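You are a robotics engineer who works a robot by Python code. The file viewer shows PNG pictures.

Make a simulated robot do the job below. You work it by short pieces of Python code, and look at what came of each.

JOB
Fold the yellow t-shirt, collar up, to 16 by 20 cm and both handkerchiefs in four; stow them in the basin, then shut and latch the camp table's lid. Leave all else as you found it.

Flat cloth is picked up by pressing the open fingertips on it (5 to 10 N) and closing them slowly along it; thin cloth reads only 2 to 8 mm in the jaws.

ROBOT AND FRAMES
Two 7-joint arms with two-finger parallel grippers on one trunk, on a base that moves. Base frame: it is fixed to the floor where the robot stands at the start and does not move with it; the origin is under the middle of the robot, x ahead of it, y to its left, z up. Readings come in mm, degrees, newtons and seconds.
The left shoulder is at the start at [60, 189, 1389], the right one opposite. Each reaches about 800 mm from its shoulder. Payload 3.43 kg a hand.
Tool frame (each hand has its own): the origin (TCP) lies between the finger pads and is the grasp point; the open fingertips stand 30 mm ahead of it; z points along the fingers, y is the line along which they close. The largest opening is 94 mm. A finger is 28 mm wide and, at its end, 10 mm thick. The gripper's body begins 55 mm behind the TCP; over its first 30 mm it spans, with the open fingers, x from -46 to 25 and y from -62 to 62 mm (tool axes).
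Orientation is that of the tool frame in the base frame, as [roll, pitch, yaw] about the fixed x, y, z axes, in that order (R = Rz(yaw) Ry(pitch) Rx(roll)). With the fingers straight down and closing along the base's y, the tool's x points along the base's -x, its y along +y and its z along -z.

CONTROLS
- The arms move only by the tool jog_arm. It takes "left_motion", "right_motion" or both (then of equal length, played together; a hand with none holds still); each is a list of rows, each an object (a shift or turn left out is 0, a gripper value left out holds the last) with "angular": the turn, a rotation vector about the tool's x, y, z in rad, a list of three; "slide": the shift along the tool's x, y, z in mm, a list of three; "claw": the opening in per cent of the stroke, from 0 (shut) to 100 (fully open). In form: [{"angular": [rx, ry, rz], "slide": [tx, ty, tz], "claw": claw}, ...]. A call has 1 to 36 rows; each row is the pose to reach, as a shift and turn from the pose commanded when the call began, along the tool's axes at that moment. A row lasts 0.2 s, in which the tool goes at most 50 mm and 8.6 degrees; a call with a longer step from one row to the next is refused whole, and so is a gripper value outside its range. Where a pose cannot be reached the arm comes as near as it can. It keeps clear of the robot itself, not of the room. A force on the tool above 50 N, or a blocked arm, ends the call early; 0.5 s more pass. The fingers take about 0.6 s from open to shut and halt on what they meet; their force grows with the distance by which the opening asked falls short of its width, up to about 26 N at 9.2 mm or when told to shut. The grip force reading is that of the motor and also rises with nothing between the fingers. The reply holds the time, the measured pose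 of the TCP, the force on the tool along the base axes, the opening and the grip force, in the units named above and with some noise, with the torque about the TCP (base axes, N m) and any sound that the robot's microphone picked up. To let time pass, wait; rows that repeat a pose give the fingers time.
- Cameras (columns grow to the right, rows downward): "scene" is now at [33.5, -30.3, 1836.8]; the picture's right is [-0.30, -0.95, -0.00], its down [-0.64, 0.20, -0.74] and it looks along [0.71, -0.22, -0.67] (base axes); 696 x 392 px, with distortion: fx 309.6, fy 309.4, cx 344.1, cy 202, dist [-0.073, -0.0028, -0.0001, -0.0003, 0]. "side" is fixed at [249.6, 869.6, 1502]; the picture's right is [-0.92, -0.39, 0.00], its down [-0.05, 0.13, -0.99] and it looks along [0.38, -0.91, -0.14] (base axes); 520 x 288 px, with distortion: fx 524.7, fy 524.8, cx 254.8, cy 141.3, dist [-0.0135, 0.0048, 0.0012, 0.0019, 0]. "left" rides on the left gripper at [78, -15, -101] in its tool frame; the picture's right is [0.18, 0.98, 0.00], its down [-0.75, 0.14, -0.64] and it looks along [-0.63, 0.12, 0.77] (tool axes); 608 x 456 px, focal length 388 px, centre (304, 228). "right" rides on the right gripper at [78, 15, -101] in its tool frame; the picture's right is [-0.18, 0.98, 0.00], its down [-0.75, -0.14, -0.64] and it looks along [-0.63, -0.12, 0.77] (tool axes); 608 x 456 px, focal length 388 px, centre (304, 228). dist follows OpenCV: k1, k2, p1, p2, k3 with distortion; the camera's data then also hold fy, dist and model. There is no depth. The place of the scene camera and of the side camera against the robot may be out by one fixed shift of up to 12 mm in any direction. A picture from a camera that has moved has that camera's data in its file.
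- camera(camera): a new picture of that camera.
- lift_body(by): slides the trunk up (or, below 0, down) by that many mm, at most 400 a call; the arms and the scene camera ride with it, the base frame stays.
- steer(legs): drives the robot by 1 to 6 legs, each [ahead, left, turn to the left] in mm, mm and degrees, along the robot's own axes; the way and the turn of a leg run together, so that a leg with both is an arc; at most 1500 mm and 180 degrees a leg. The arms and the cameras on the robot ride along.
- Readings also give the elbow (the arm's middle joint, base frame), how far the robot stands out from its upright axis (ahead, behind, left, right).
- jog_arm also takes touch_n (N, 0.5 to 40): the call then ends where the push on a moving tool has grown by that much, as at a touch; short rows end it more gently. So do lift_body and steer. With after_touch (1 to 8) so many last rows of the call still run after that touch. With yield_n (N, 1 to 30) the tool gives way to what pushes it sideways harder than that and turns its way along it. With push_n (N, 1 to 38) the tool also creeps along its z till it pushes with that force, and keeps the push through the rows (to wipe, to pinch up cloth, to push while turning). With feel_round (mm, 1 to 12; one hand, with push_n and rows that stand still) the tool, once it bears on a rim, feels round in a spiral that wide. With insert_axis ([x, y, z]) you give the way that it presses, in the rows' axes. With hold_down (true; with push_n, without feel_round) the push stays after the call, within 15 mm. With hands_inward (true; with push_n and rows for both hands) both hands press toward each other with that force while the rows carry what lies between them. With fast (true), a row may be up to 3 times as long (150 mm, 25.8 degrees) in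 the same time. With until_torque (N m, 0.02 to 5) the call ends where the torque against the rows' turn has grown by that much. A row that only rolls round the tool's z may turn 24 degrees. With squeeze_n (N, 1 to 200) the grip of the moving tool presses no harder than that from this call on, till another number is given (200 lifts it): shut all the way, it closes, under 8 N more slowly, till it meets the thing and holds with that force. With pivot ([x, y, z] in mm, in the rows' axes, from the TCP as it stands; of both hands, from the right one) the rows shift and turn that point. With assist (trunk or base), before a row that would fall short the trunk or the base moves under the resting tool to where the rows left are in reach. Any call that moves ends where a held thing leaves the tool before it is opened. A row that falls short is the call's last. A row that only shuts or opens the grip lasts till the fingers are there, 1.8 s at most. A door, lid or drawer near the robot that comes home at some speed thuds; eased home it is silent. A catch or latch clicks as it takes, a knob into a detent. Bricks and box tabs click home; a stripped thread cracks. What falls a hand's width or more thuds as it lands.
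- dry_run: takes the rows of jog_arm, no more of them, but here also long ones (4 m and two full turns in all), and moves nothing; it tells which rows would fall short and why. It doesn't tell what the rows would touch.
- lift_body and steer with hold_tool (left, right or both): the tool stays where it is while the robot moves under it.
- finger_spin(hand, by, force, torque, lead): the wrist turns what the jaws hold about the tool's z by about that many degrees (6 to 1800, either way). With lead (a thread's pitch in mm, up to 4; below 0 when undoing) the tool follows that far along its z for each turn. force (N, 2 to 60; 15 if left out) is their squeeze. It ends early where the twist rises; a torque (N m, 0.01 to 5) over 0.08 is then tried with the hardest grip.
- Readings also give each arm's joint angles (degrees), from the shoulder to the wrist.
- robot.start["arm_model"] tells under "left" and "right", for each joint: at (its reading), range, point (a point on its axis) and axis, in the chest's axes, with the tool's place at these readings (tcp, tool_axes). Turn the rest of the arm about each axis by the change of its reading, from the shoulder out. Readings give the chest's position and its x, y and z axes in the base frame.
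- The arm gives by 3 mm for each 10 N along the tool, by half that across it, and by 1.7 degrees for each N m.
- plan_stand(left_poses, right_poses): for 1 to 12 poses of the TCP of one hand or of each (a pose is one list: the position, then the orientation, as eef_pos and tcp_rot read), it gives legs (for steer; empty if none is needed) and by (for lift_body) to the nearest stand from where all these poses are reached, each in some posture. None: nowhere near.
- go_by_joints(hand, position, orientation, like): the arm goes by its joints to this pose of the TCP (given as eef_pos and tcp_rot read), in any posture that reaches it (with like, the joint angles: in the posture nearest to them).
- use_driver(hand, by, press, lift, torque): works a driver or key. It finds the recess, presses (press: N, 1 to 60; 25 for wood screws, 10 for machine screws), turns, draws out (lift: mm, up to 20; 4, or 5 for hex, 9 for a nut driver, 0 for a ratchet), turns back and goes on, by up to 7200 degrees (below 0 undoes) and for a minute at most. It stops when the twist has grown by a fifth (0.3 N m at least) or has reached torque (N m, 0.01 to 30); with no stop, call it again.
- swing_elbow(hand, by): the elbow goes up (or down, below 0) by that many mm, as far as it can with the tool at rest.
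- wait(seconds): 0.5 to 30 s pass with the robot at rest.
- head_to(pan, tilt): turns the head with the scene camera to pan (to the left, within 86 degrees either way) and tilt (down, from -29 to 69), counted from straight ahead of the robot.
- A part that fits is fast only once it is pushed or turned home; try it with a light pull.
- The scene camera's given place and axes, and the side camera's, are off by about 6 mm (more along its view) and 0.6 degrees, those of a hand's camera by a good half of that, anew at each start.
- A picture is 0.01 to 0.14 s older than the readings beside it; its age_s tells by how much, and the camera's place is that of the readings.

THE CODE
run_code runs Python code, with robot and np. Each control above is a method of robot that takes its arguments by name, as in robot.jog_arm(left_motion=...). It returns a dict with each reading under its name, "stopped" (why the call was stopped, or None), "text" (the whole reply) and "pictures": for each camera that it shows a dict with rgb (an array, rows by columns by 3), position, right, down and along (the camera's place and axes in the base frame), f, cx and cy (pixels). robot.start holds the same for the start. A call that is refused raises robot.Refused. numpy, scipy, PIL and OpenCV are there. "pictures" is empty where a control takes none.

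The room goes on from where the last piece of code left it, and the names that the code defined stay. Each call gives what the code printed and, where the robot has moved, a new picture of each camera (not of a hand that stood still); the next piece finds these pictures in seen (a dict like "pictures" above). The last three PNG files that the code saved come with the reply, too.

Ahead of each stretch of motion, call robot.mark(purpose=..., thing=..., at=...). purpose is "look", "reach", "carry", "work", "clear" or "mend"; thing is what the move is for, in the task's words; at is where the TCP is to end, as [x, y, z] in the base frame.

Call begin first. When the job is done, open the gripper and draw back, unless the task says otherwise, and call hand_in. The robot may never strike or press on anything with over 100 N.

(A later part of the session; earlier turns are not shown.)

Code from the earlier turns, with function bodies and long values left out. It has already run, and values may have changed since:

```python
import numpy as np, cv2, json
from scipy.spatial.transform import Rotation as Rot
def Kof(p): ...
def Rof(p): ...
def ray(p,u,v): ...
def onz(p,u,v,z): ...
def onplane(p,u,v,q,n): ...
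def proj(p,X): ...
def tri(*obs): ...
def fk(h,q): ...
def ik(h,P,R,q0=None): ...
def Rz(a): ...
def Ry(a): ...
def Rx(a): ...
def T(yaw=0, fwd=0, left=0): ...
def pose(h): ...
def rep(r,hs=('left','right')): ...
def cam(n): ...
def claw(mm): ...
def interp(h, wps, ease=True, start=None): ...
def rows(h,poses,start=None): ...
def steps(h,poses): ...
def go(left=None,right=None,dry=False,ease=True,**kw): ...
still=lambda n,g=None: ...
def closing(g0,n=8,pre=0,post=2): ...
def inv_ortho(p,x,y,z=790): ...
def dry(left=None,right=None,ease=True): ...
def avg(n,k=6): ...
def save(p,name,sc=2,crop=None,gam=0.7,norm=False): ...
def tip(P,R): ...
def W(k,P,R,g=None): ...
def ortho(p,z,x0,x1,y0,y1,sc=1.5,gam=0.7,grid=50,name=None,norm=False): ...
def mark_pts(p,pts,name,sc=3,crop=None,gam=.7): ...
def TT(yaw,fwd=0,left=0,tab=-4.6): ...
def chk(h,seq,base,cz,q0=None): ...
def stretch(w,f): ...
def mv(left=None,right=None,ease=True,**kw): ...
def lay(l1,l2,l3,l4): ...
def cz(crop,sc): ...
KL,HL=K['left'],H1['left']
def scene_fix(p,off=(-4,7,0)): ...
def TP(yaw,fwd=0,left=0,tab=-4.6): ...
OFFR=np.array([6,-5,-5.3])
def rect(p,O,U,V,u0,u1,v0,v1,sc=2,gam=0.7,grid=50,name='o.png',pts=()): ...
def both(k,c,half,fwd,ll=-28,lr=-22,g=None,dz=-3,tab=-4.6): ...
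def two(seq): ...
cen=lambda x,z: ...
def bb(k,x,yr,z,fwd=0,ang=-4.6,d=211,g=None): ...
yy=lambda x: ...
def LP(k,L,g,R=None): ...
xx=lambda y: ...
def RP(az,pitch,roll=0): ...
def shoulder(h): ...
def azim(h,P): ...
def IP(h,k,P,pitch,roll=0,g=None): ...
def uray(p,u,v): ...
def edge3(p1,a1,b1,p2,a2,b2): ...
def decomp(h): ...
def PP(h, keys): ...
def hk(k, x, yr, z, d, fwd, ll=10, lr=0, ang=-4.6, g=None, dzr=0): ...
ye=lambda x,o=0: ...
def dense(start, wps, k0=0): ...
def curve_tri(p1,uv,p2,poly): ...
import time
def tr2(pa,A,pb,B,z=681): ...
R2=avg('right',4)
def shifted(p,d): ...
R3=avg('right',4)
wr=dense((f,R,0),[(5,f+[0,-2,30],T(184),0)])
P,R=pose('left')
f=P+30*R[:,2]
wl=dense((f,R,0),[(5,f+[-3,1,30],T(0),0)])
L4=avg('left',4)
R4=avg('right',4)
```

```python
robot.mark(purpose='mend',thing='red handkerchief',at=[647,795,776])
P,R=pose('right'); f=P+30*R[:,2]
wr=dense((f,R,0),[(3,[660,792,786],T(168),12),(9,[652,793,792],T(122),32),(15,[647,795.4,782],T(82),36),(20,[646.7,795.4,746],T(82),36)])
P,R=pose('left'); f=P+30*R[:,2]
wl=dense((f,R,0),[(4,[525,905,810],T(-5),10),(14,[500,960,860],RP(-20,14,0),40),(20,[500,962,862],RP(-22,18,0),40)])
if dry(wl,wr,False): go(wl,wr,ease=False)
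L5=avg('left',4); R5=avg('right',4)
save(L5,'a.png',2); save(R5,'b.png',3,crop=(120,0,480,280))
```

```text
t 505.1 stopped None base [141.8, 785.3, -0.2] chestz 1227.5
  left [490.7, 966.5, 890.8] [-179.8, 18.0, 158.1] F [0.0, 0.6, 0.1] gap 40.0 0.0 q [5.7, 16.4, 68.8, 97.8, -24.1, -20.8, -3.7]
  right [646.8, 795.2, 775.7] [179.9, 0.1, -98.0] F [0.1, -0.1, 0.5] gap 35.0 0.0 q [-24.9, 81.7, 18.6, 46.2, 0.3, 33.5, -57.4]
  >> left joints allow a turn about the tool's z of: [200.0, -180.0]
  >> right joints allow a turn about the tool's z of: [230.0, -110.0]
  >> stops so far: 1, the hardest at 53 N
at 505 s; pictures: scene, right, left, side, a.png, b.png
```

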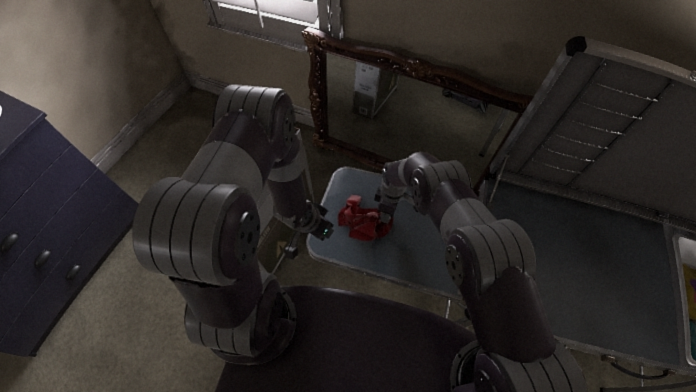

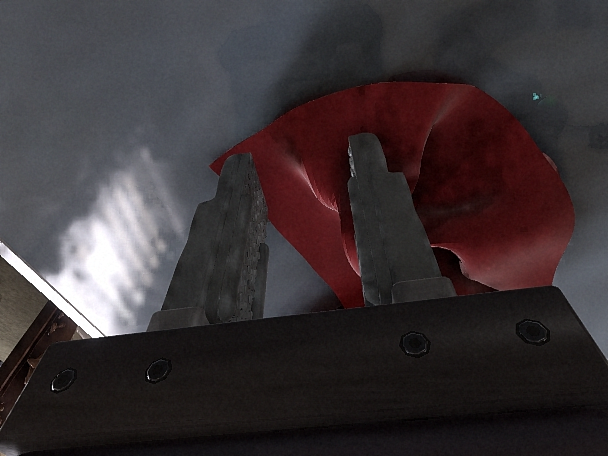

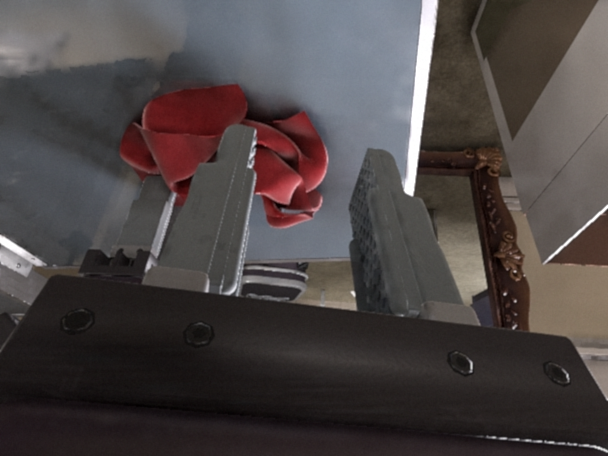

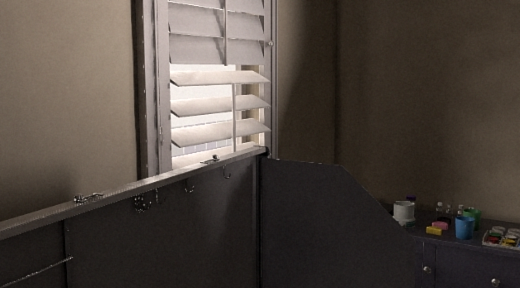

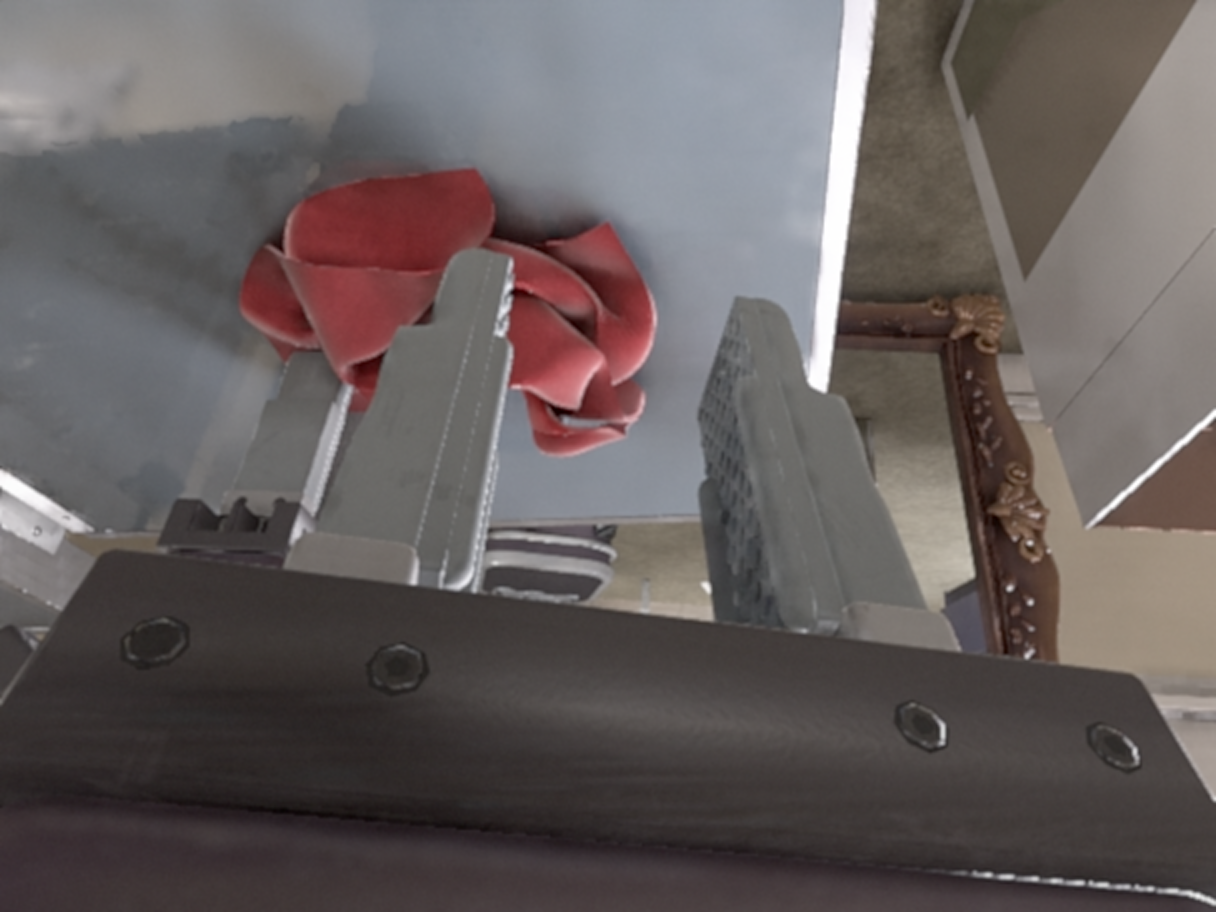

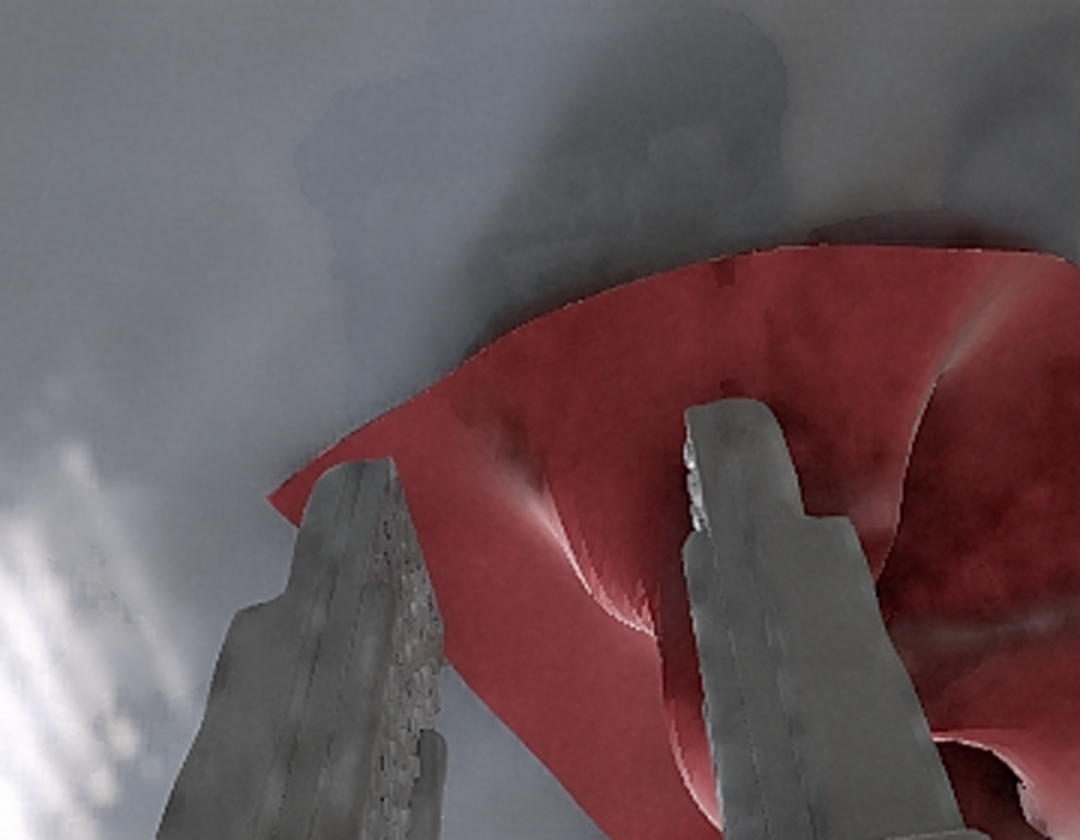

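```python
print(onz(R5,*cz((120,0),3)(268,497),741))
robot.mark(purpose='reach',thing='red handkerchief',at=[647,795,768])
r=rep(robot.jog_arm(right_motion=closing(35,10,7,2),push_n=6,squeeze_n=20),['right'])
L5=avg('left',4); R5=avg('right',4)
save(L5,'a.png',4,crop=(90,60,350,260)); save(R5,'b.png',3,crop=(120,0,480,280))
```

```text
[683.  784.6 741. ]
t 509.6 stopped None base [141.8, 785.3, -0.2] chestz 1227.4
  right [647.6, 796.3, 767.7] [-179.8, -0.1, -98.1] F [0.3, -1.4, 7.4] gap 2.2 26.0 q [-25.1, 84.0, 17.7, 44.2, -0.4, 33.9, -56.6]
  >> right joints allow a turn about the tool's z of: [230.0, -110.0]
  >> stops so far: 1, the hardest at 53 N
at 510 s; pictures: scene, right, side, a.png, b.png
```

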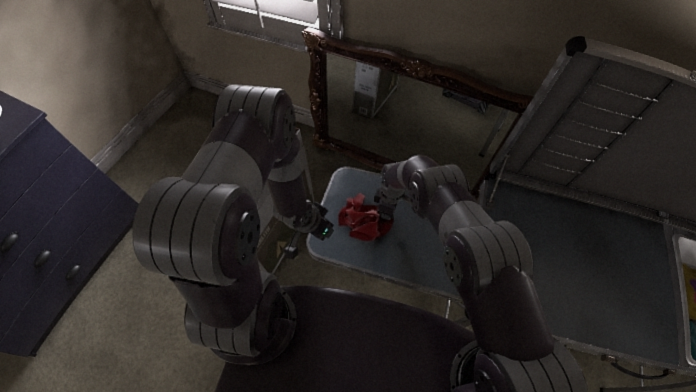

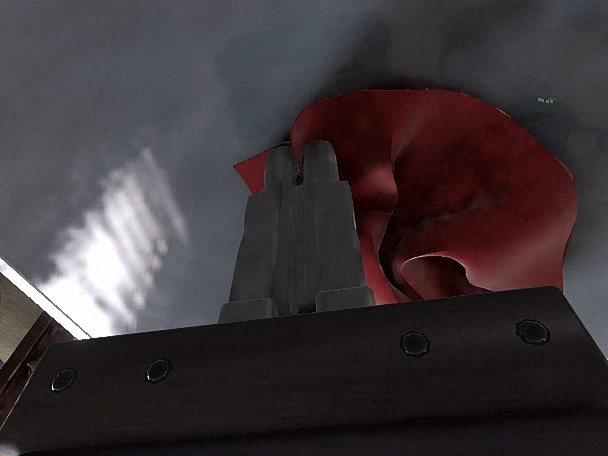

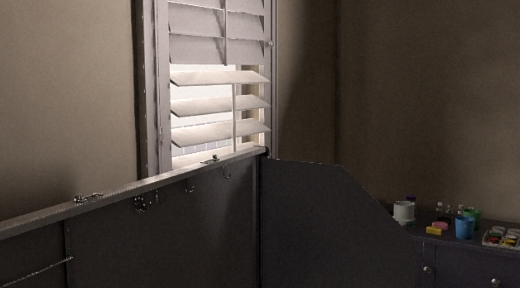

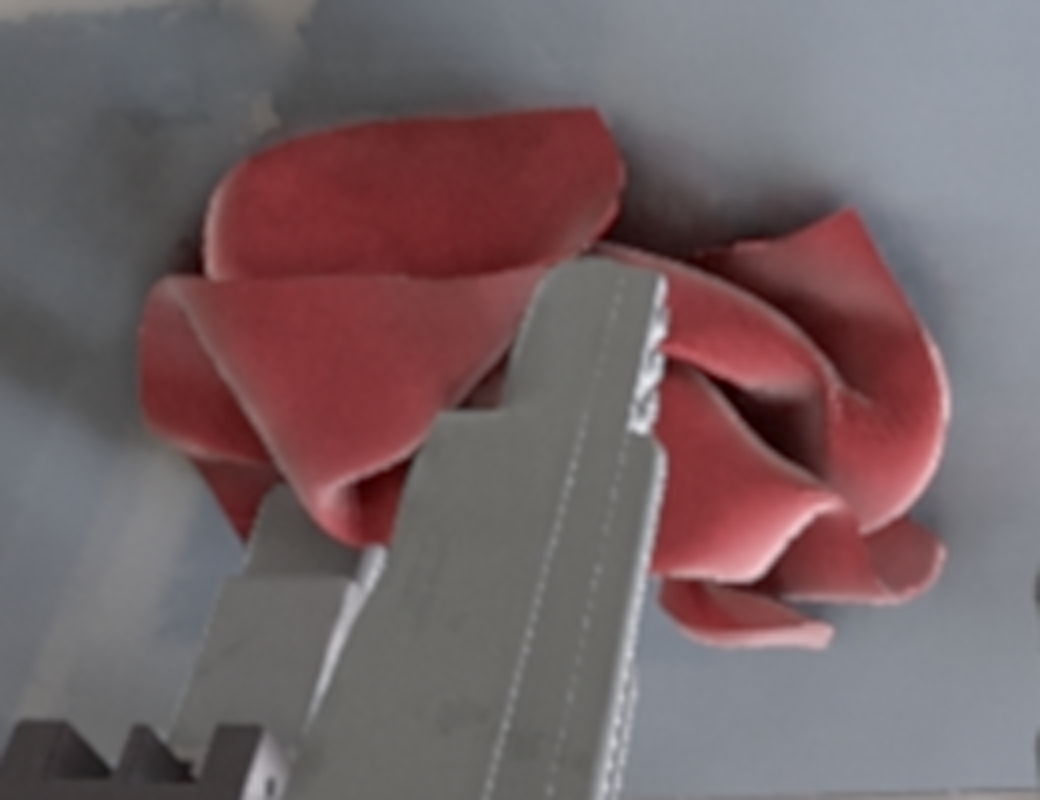

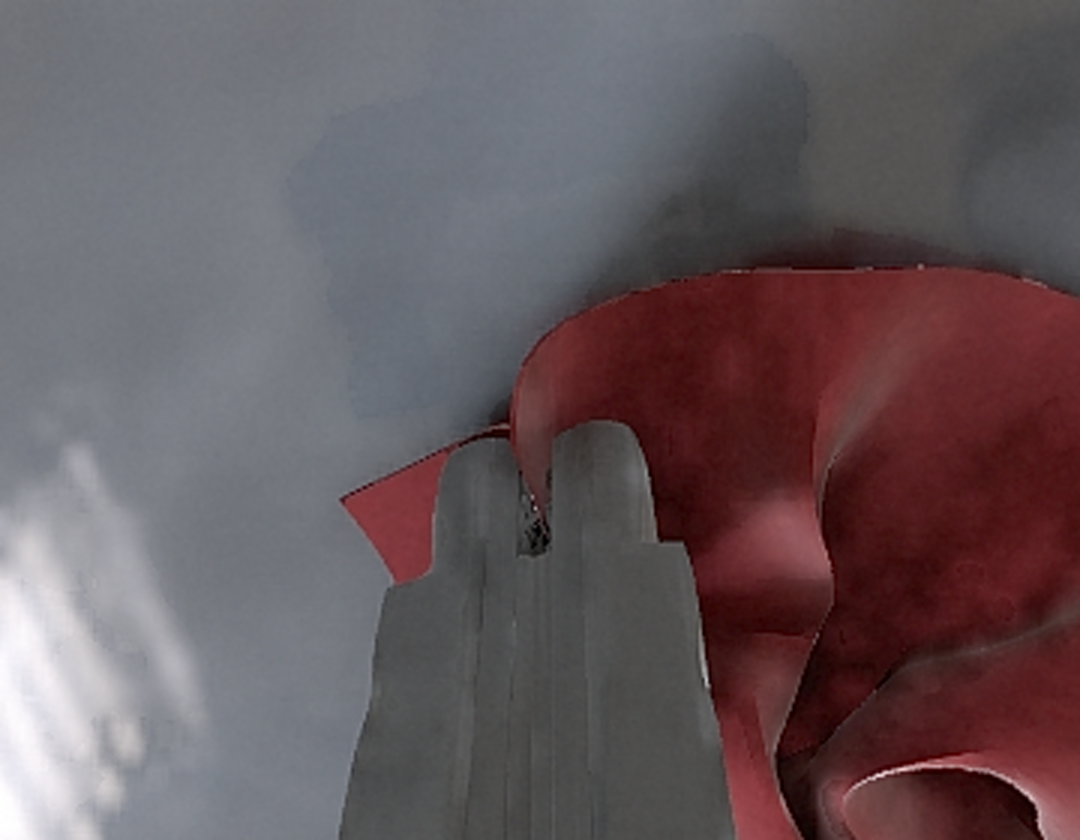

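```python
print(decomp('right'),decomp('left'))
H=np.array([665,765,1100.])
sl=shoulder('left'); u=(H-sl)[:2]; print(np.linalg.norm(u)); u/=np.linalg.norm(u)
Lp=np.r_[H[:2]-115*u,862]
wr=PP('right',[(6,[648,795,800],0,0,-58,0),(14,[655,782,960],0,8,-58,0),(22,H,0,24,-58,0)])
wl=PP('left',[(8,[505,925,868],0,38,0,40),(22,Lp,0,74,0,40)])
print(Lp,dry(wl,wr,False))
print(chk('left',[(w[1],w[2]) for w in wl[::3]],(141.8,785.3),1227))
print(chk('right',[(w[1],w[2]) for w in wr[::3]],(141.8,785.3),1227))
```

```text
(array([647.7, 796.2, 737.7]), np.float64(0.0), np.float64(0.113742821976682), np.float64(-57.140646338241446)) (array([499.1, 963. , 862.4]), np.float64(-21.36260720431664), np.float64(18.001074282134233), np.float64(-0.6155117784539442))
502.62625439236666
[559.9 811.7 862. ] True
[(0, 0, -21, -23, -3), (0, 0, -32, -12, -3), (0, 0, -47, 0, 0), (0, 0, -59, 1, 1), (0, 0, -71, 1, 0), (0, 0, -80, 1, 0), (0, 0, -86, 1, 0), (0, 0, -88, 1, 0)]
[(0, 0, 34, 0, -58), (0, 0, 34, 0, -59), (0, 0, 34, 0, -59), (0, 0, 33, 0, -59), (0, 0, 31, 0, -59), (0, 0, 29, 0, -59), (0, 0, 25, 1, -60), (0, 0, 23, 1, -60)]
at 510 s; pictures: scene, side
```

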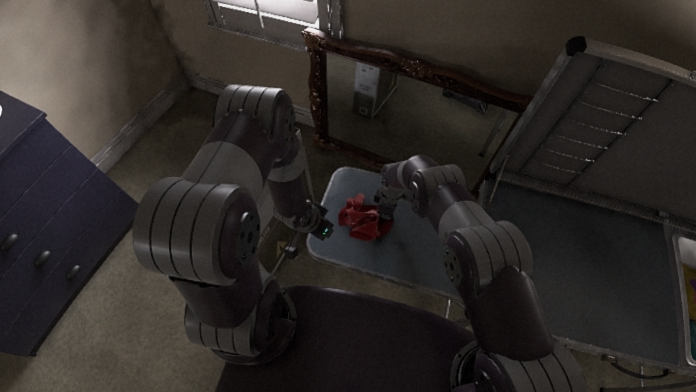

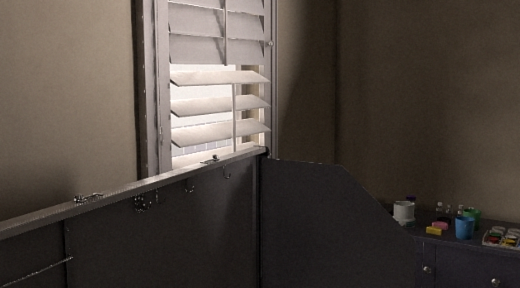

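```python
robot.mark(purpose='carry',thing='red handkerchief',at=[655,761,1127])
go(wl,wr,ease=False)
time.sleep(1.0)
L6=avg('left',3); R6=avg('right',3); S6=avg('scene',4)
save(L6,'a.png',2); save(R6,'b.png',2); save(S6,'s.png',5,crop=(290,80,470,270),gam=0.6)
```

```text
t 514.5 stopped None base [141.8, 785.3, -0.2] chestz 1228.4
  left [533.7, 822.5, 870.0] [179.2, 73.9, 155.1] F [0.0, 0.6, 0.2] gap 40.0 0.0 q [-23.7, 51.2, 81.9, 65.8, -0.2, -92.9, -0.3]
  right [652.5, 758.2, 1124.6] [-159.3, 12.5, -98.8] F [0.3, -0.3, -0.2] gap 2.2 25.8 q [-20.6, 16.8, 24.1, 93.6, 0.5, 21.3, -58.8]
  >> left joints allow a turn about the tool's z of: [170.0, -170.0]
  >> right joints allow a turn about the tool's z of: [230.0, -110.0]
  >> stops so far: 1, the hardest at 53 N
at 516 s; pictures: scene, right, left, side, a.png, b.png, s.png
```

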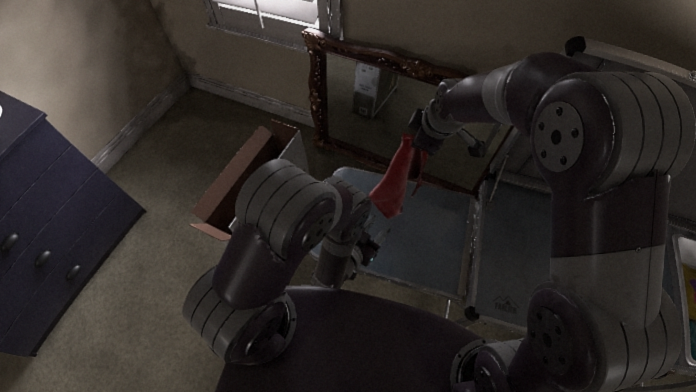

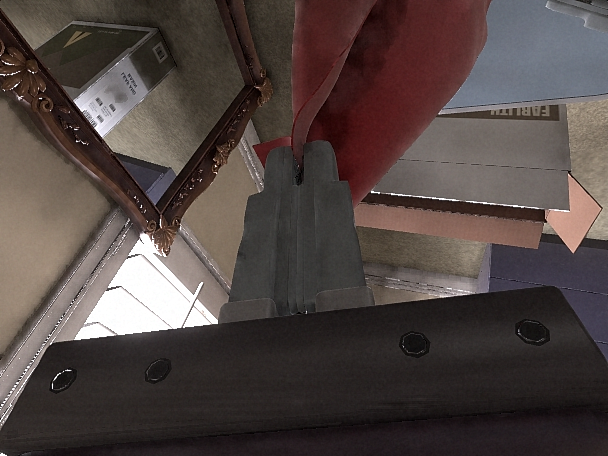

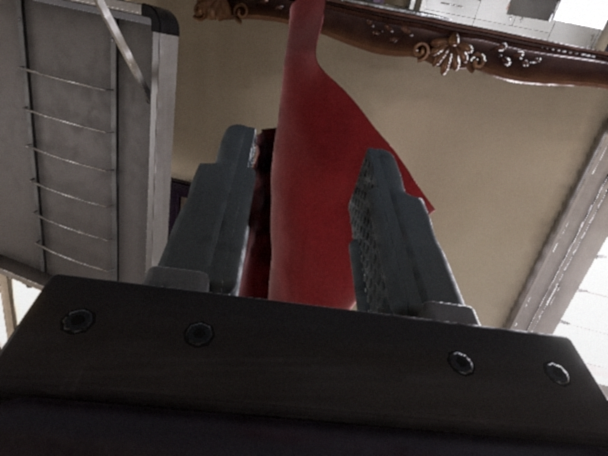

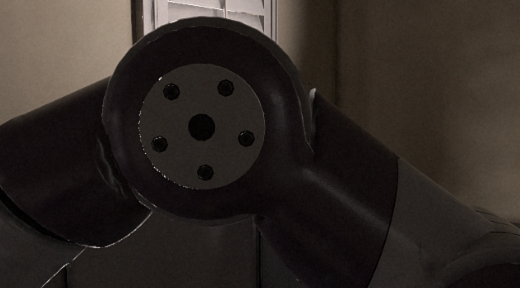

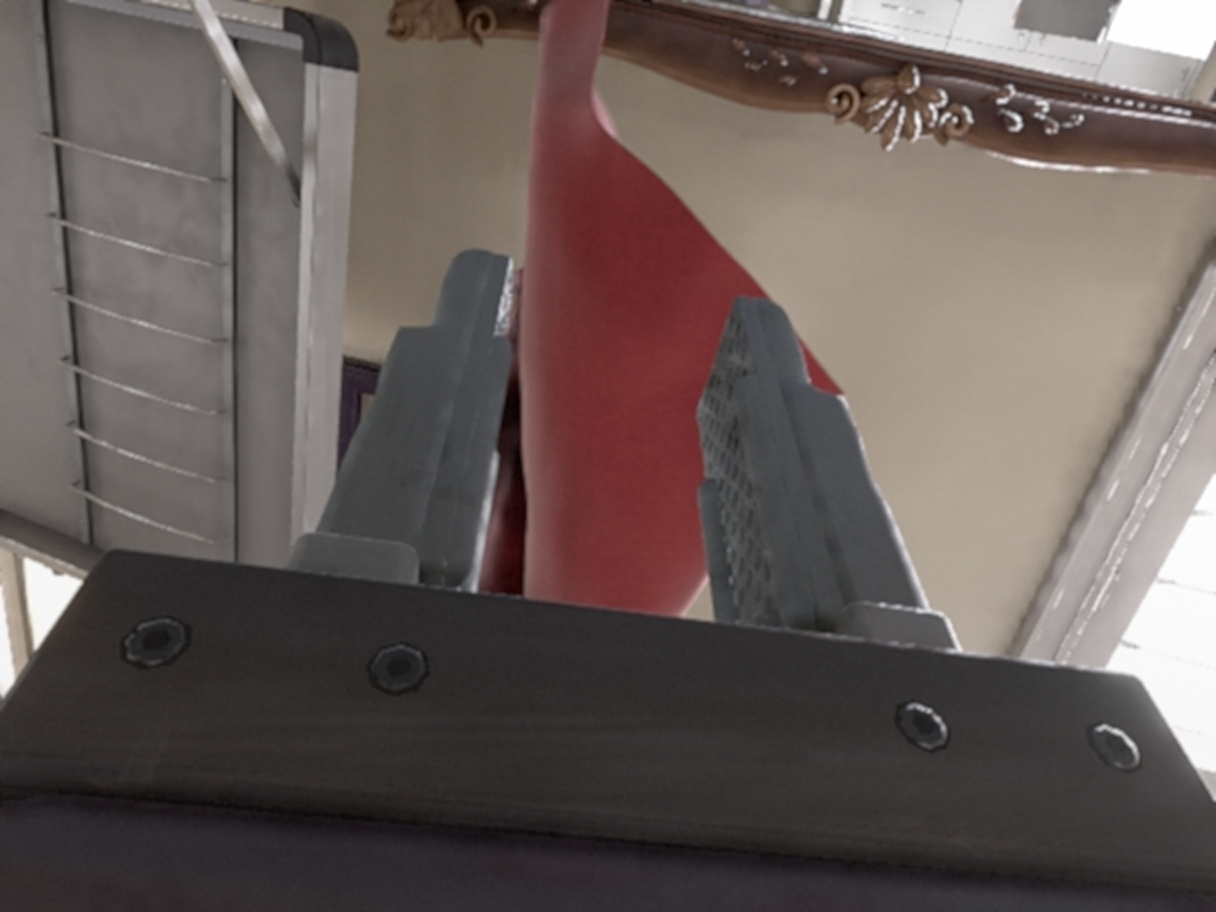

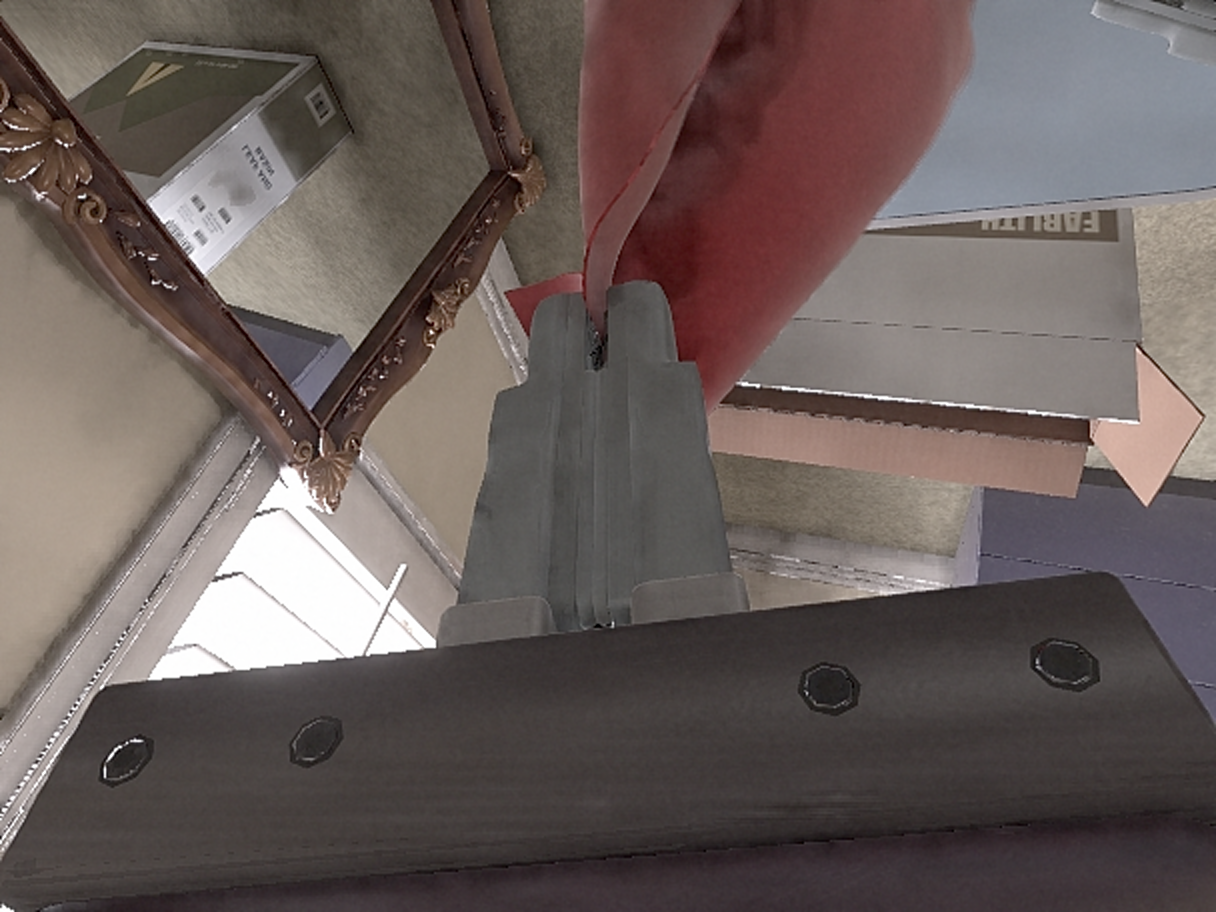

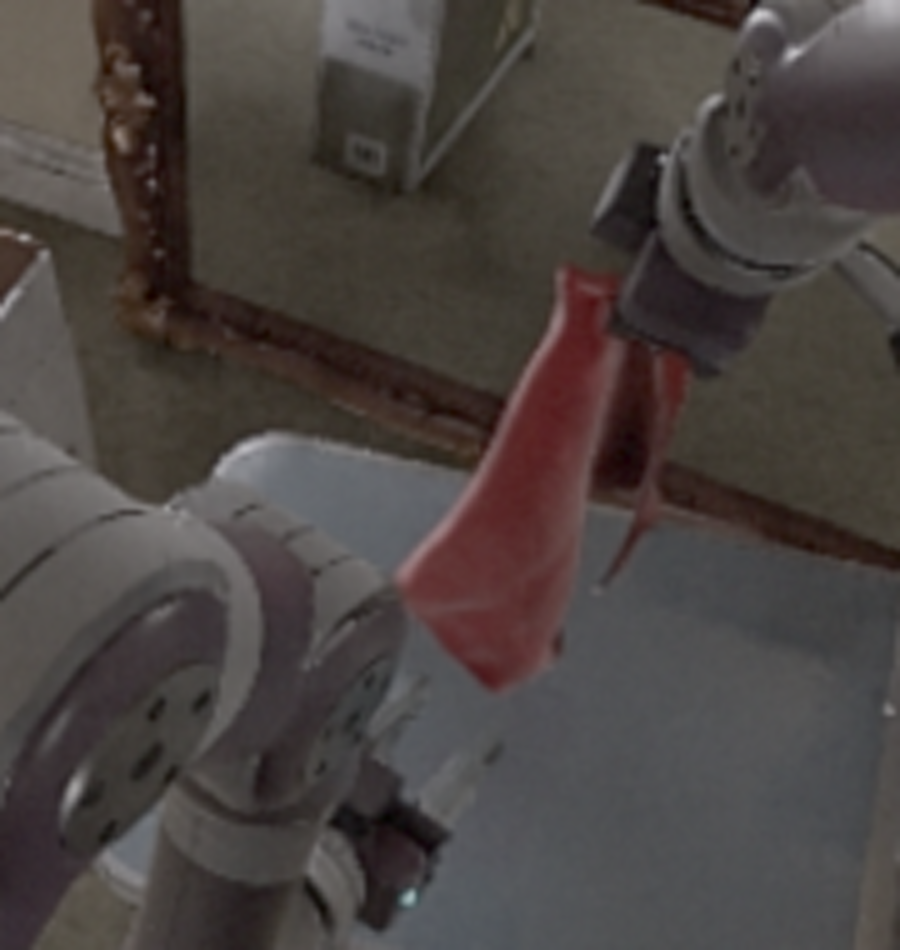

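```python
SL=scene_fix(S6,(-3,9,0)); cs=cz((290,80),5); c2x=cz((0,0),2)
P,R=pose('right'); fr=P+30*R[:,2]-OFFR; print('pinch',fr, proj(SL,fr[None]))
X,e=tri((L6,*c2x(847,395)),(SL,*cs(398,582))); print(X,e,np.linalg.norm(X-fr))
for a,b in(((615,135),(497,690)),((515,268),(600,590)),((515,268),(562,640)),((570,0),(555,660))):
    X,e=tri((L6,*c2x(*a)),(SL,*cs(*b))); print(a,b,X,e,np.linalg.norm(X-fr))
save(S6,'s.png',10,crop=(360,125,440,230),gam=0.6)
save(L6,'a.png',4,crop=(230,0,450,320),gam=0.55)
```

```text
pinch [ 657.9  767.6 1102.5] [[416.7 142.2]]
[624.2 856.6 876.8] [0.1, 0.1] 244.89460087584754
(615, 135) (497, 690) [598.2 788.4 825.2] [2.6, 2.6] 284.4299224180116
(515, 268) (600, 590) [652.9 742.2 872.1] [1.3, 1.3] 231.87661895428107
(515, 268) (562, 640) [618.7 758.3 864.7] [1.9, 1.9] 241.16967452101565
(570, 0) (555, 660) [643.7 754.3 794.6] [0.4, 0.4] 308.48765855069934
at 516 s; pictures: s.png, a.png
```

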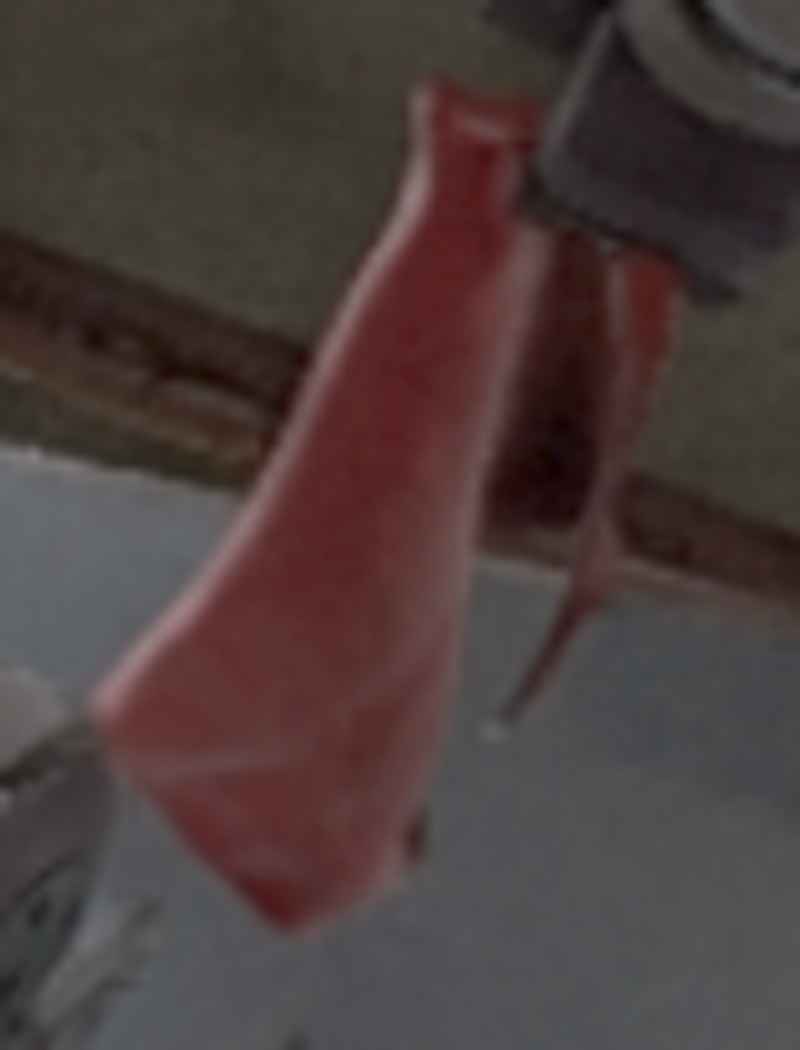

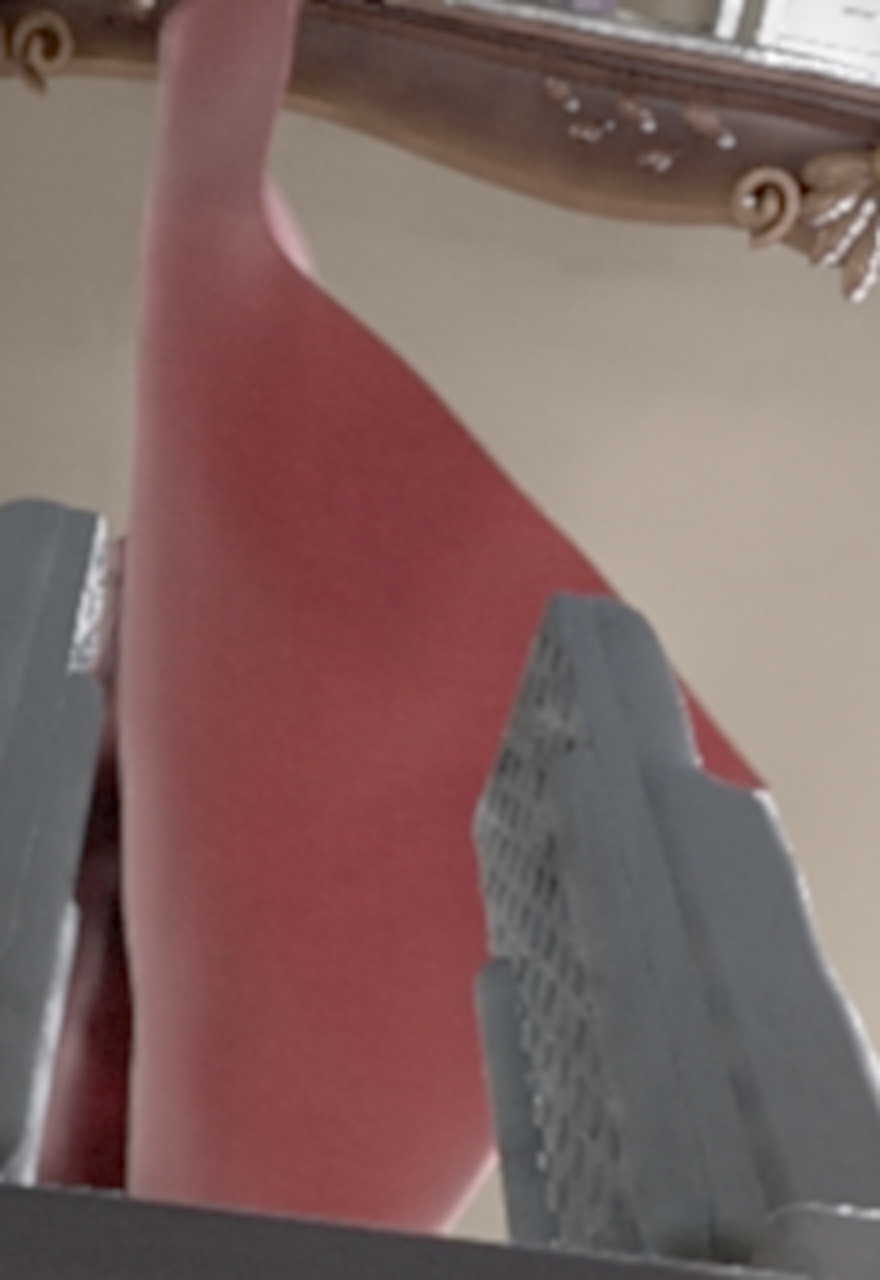

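```python
print(proj(R6,np.array([[624,857,877.]])+OFFR)*2)
P,R=pose('right'); f=P+30*R[:,2]
Rn=Rz(84)@R
# take out part of the lean so that the wrist stays within its range
z=Rn[:,2]; zt=np.array([0.22,0.26,-0.94]); zt/=np.linalg.norm(zt)
ax=np.cross(z,zt); Rn2=Rot.from_rotvec(ax/np.linalg.norm(ax)*np.arcsin(np.linalg.norm(ax))).as_matrix()@Rn
print(R[:,2],Rn[:,2],-R[:,0],-Rn2[:,0])
H=np.array([675,815,1100.])
wr=dense((f,R,0),[(20,H,Rn2,0)])
tipx=H-OFFR+np.array([-92,-25,-226]); az=azim('left',tipx); d=RP(az,60)[:,2]
Lp=tipx-75*d; print(tipx,az,Lp)
wl=PP('left',[(12,Lp,0,60,0,44),(20,Lp,0,60,0,44)])
print(dry(wl,wr,False))
print(chk('left',[(w[1],w[2]) for w in wl[::3]],(141.8,785.3),1227))
print(chk('right',[(w[1],w[2]) for w in wr[::3]],(141.8,785.3),1227))
```

```text
[[933.1  85.9]]
[ 0.4  0.1 -0.9] [-0.1  0.4 -0.9] [0.1 1.  0.2] [-0.9  0.4 -0.1]
[577.  795.  879.3] -24.995408178552154 [518.1 822.4 916.8]
left hand would fall short: row 11, 12, 13, 14, 15, 16, 17, 18, 19, 20 (row 11: the arm would meet the robot's body; short by 4.0 mm and 1.0 degrees; the last pose is in reach with the trunk moved by 50.0 mm; with assist the robot looks for a place from which the rows are in reach)
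False
[(0, 0, -91, 1, 0), (0, 0, -89, 1, 0), (0, 0, -86, 1, 0), (0, 0, -82, 1, 1), (0, 0, -81, 1, 1), (0, 0, -81, 1, 1), (0, 0, -81, 1, 1)]
[(0, 0, 22, 4, -67), (0, 0, 23, 9, -84), (0, 0, 25, 12, -99), (0, 0, 27, 14, -112), (0, 0, 30, 15, -124), (0, 0, 34, 16, -135), (0, 0, 37, 16, -146)]
at 519 s; pictures: scene, side
```

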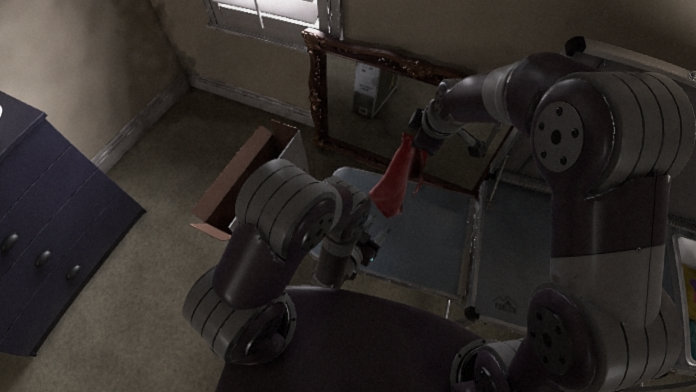

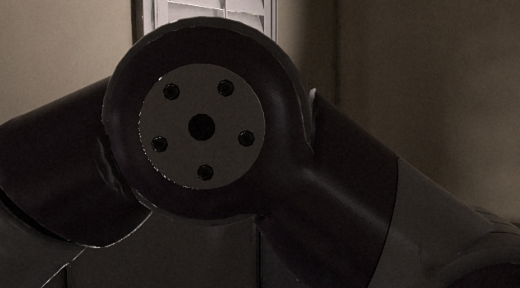

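```python
H=np.array([695,820,1092.])
wr=dense((f,R,0),[(20,H,Rn2,0)])
tipx=H-OFFR+np.array([-92,-25,-226]); az=azim('left',tipx); d=RP(az,63)[:,2]
Lp=tipx-75*d; print(tipx,az,Lp)
wl=PP('left',[(12,Lp,0,63,0,44),(20,Lp,0,63,0,44)])
if dry(wl,wr,False):
    robot.mark(purpose='reach',thing='red handkerchief',at=list(Lp-30*d))
    go(wl,wr,ease=False); time.sleep(1.0)
    L7=avg('left',3); R7=avg('right',3); S7=avg('scene',4)
    save(L7,'a.png',2,gam=0.55); save(R7,'b.png',2); save(S7,'s.png',7,crop=(320,100,450,240),gam=0.6)
```

```text
[597.  800.  871.3] -23.248598779471973 [535.6 826.4 905.3]
t 524.0 stopped None base [141.8, 785.3, -0.2] chestz 1228.4
  left [510.4, 837.3, 918.4] [-179.6, 63.1, 157.2] F [0.3, 0.9, 0.3] gap 43.1 0.0 q [-23.1, 29.1, 82.5, 89.3, -0.1, -84.0, 0.1]
  right [689.3, 812.4, 1120.3] [-161.1, -6.4, -21.9] F [-0.4, -0.4, 0.1] gap 2.2 26.1 q [-21.1, 30.3, 21.3, 72.5, 15.1, 39.2, -148.5]
  >> left joints allow a turn about the tool's z of: [170.0, -170.0]
  >> right joints allow a turn about the tool's z of: [320.0, -20.0]
  >> stops so far: 1, the hardest at 53 N
at 525 s; pictures: scene, right, left, side, a.png, b.png, s.png
```

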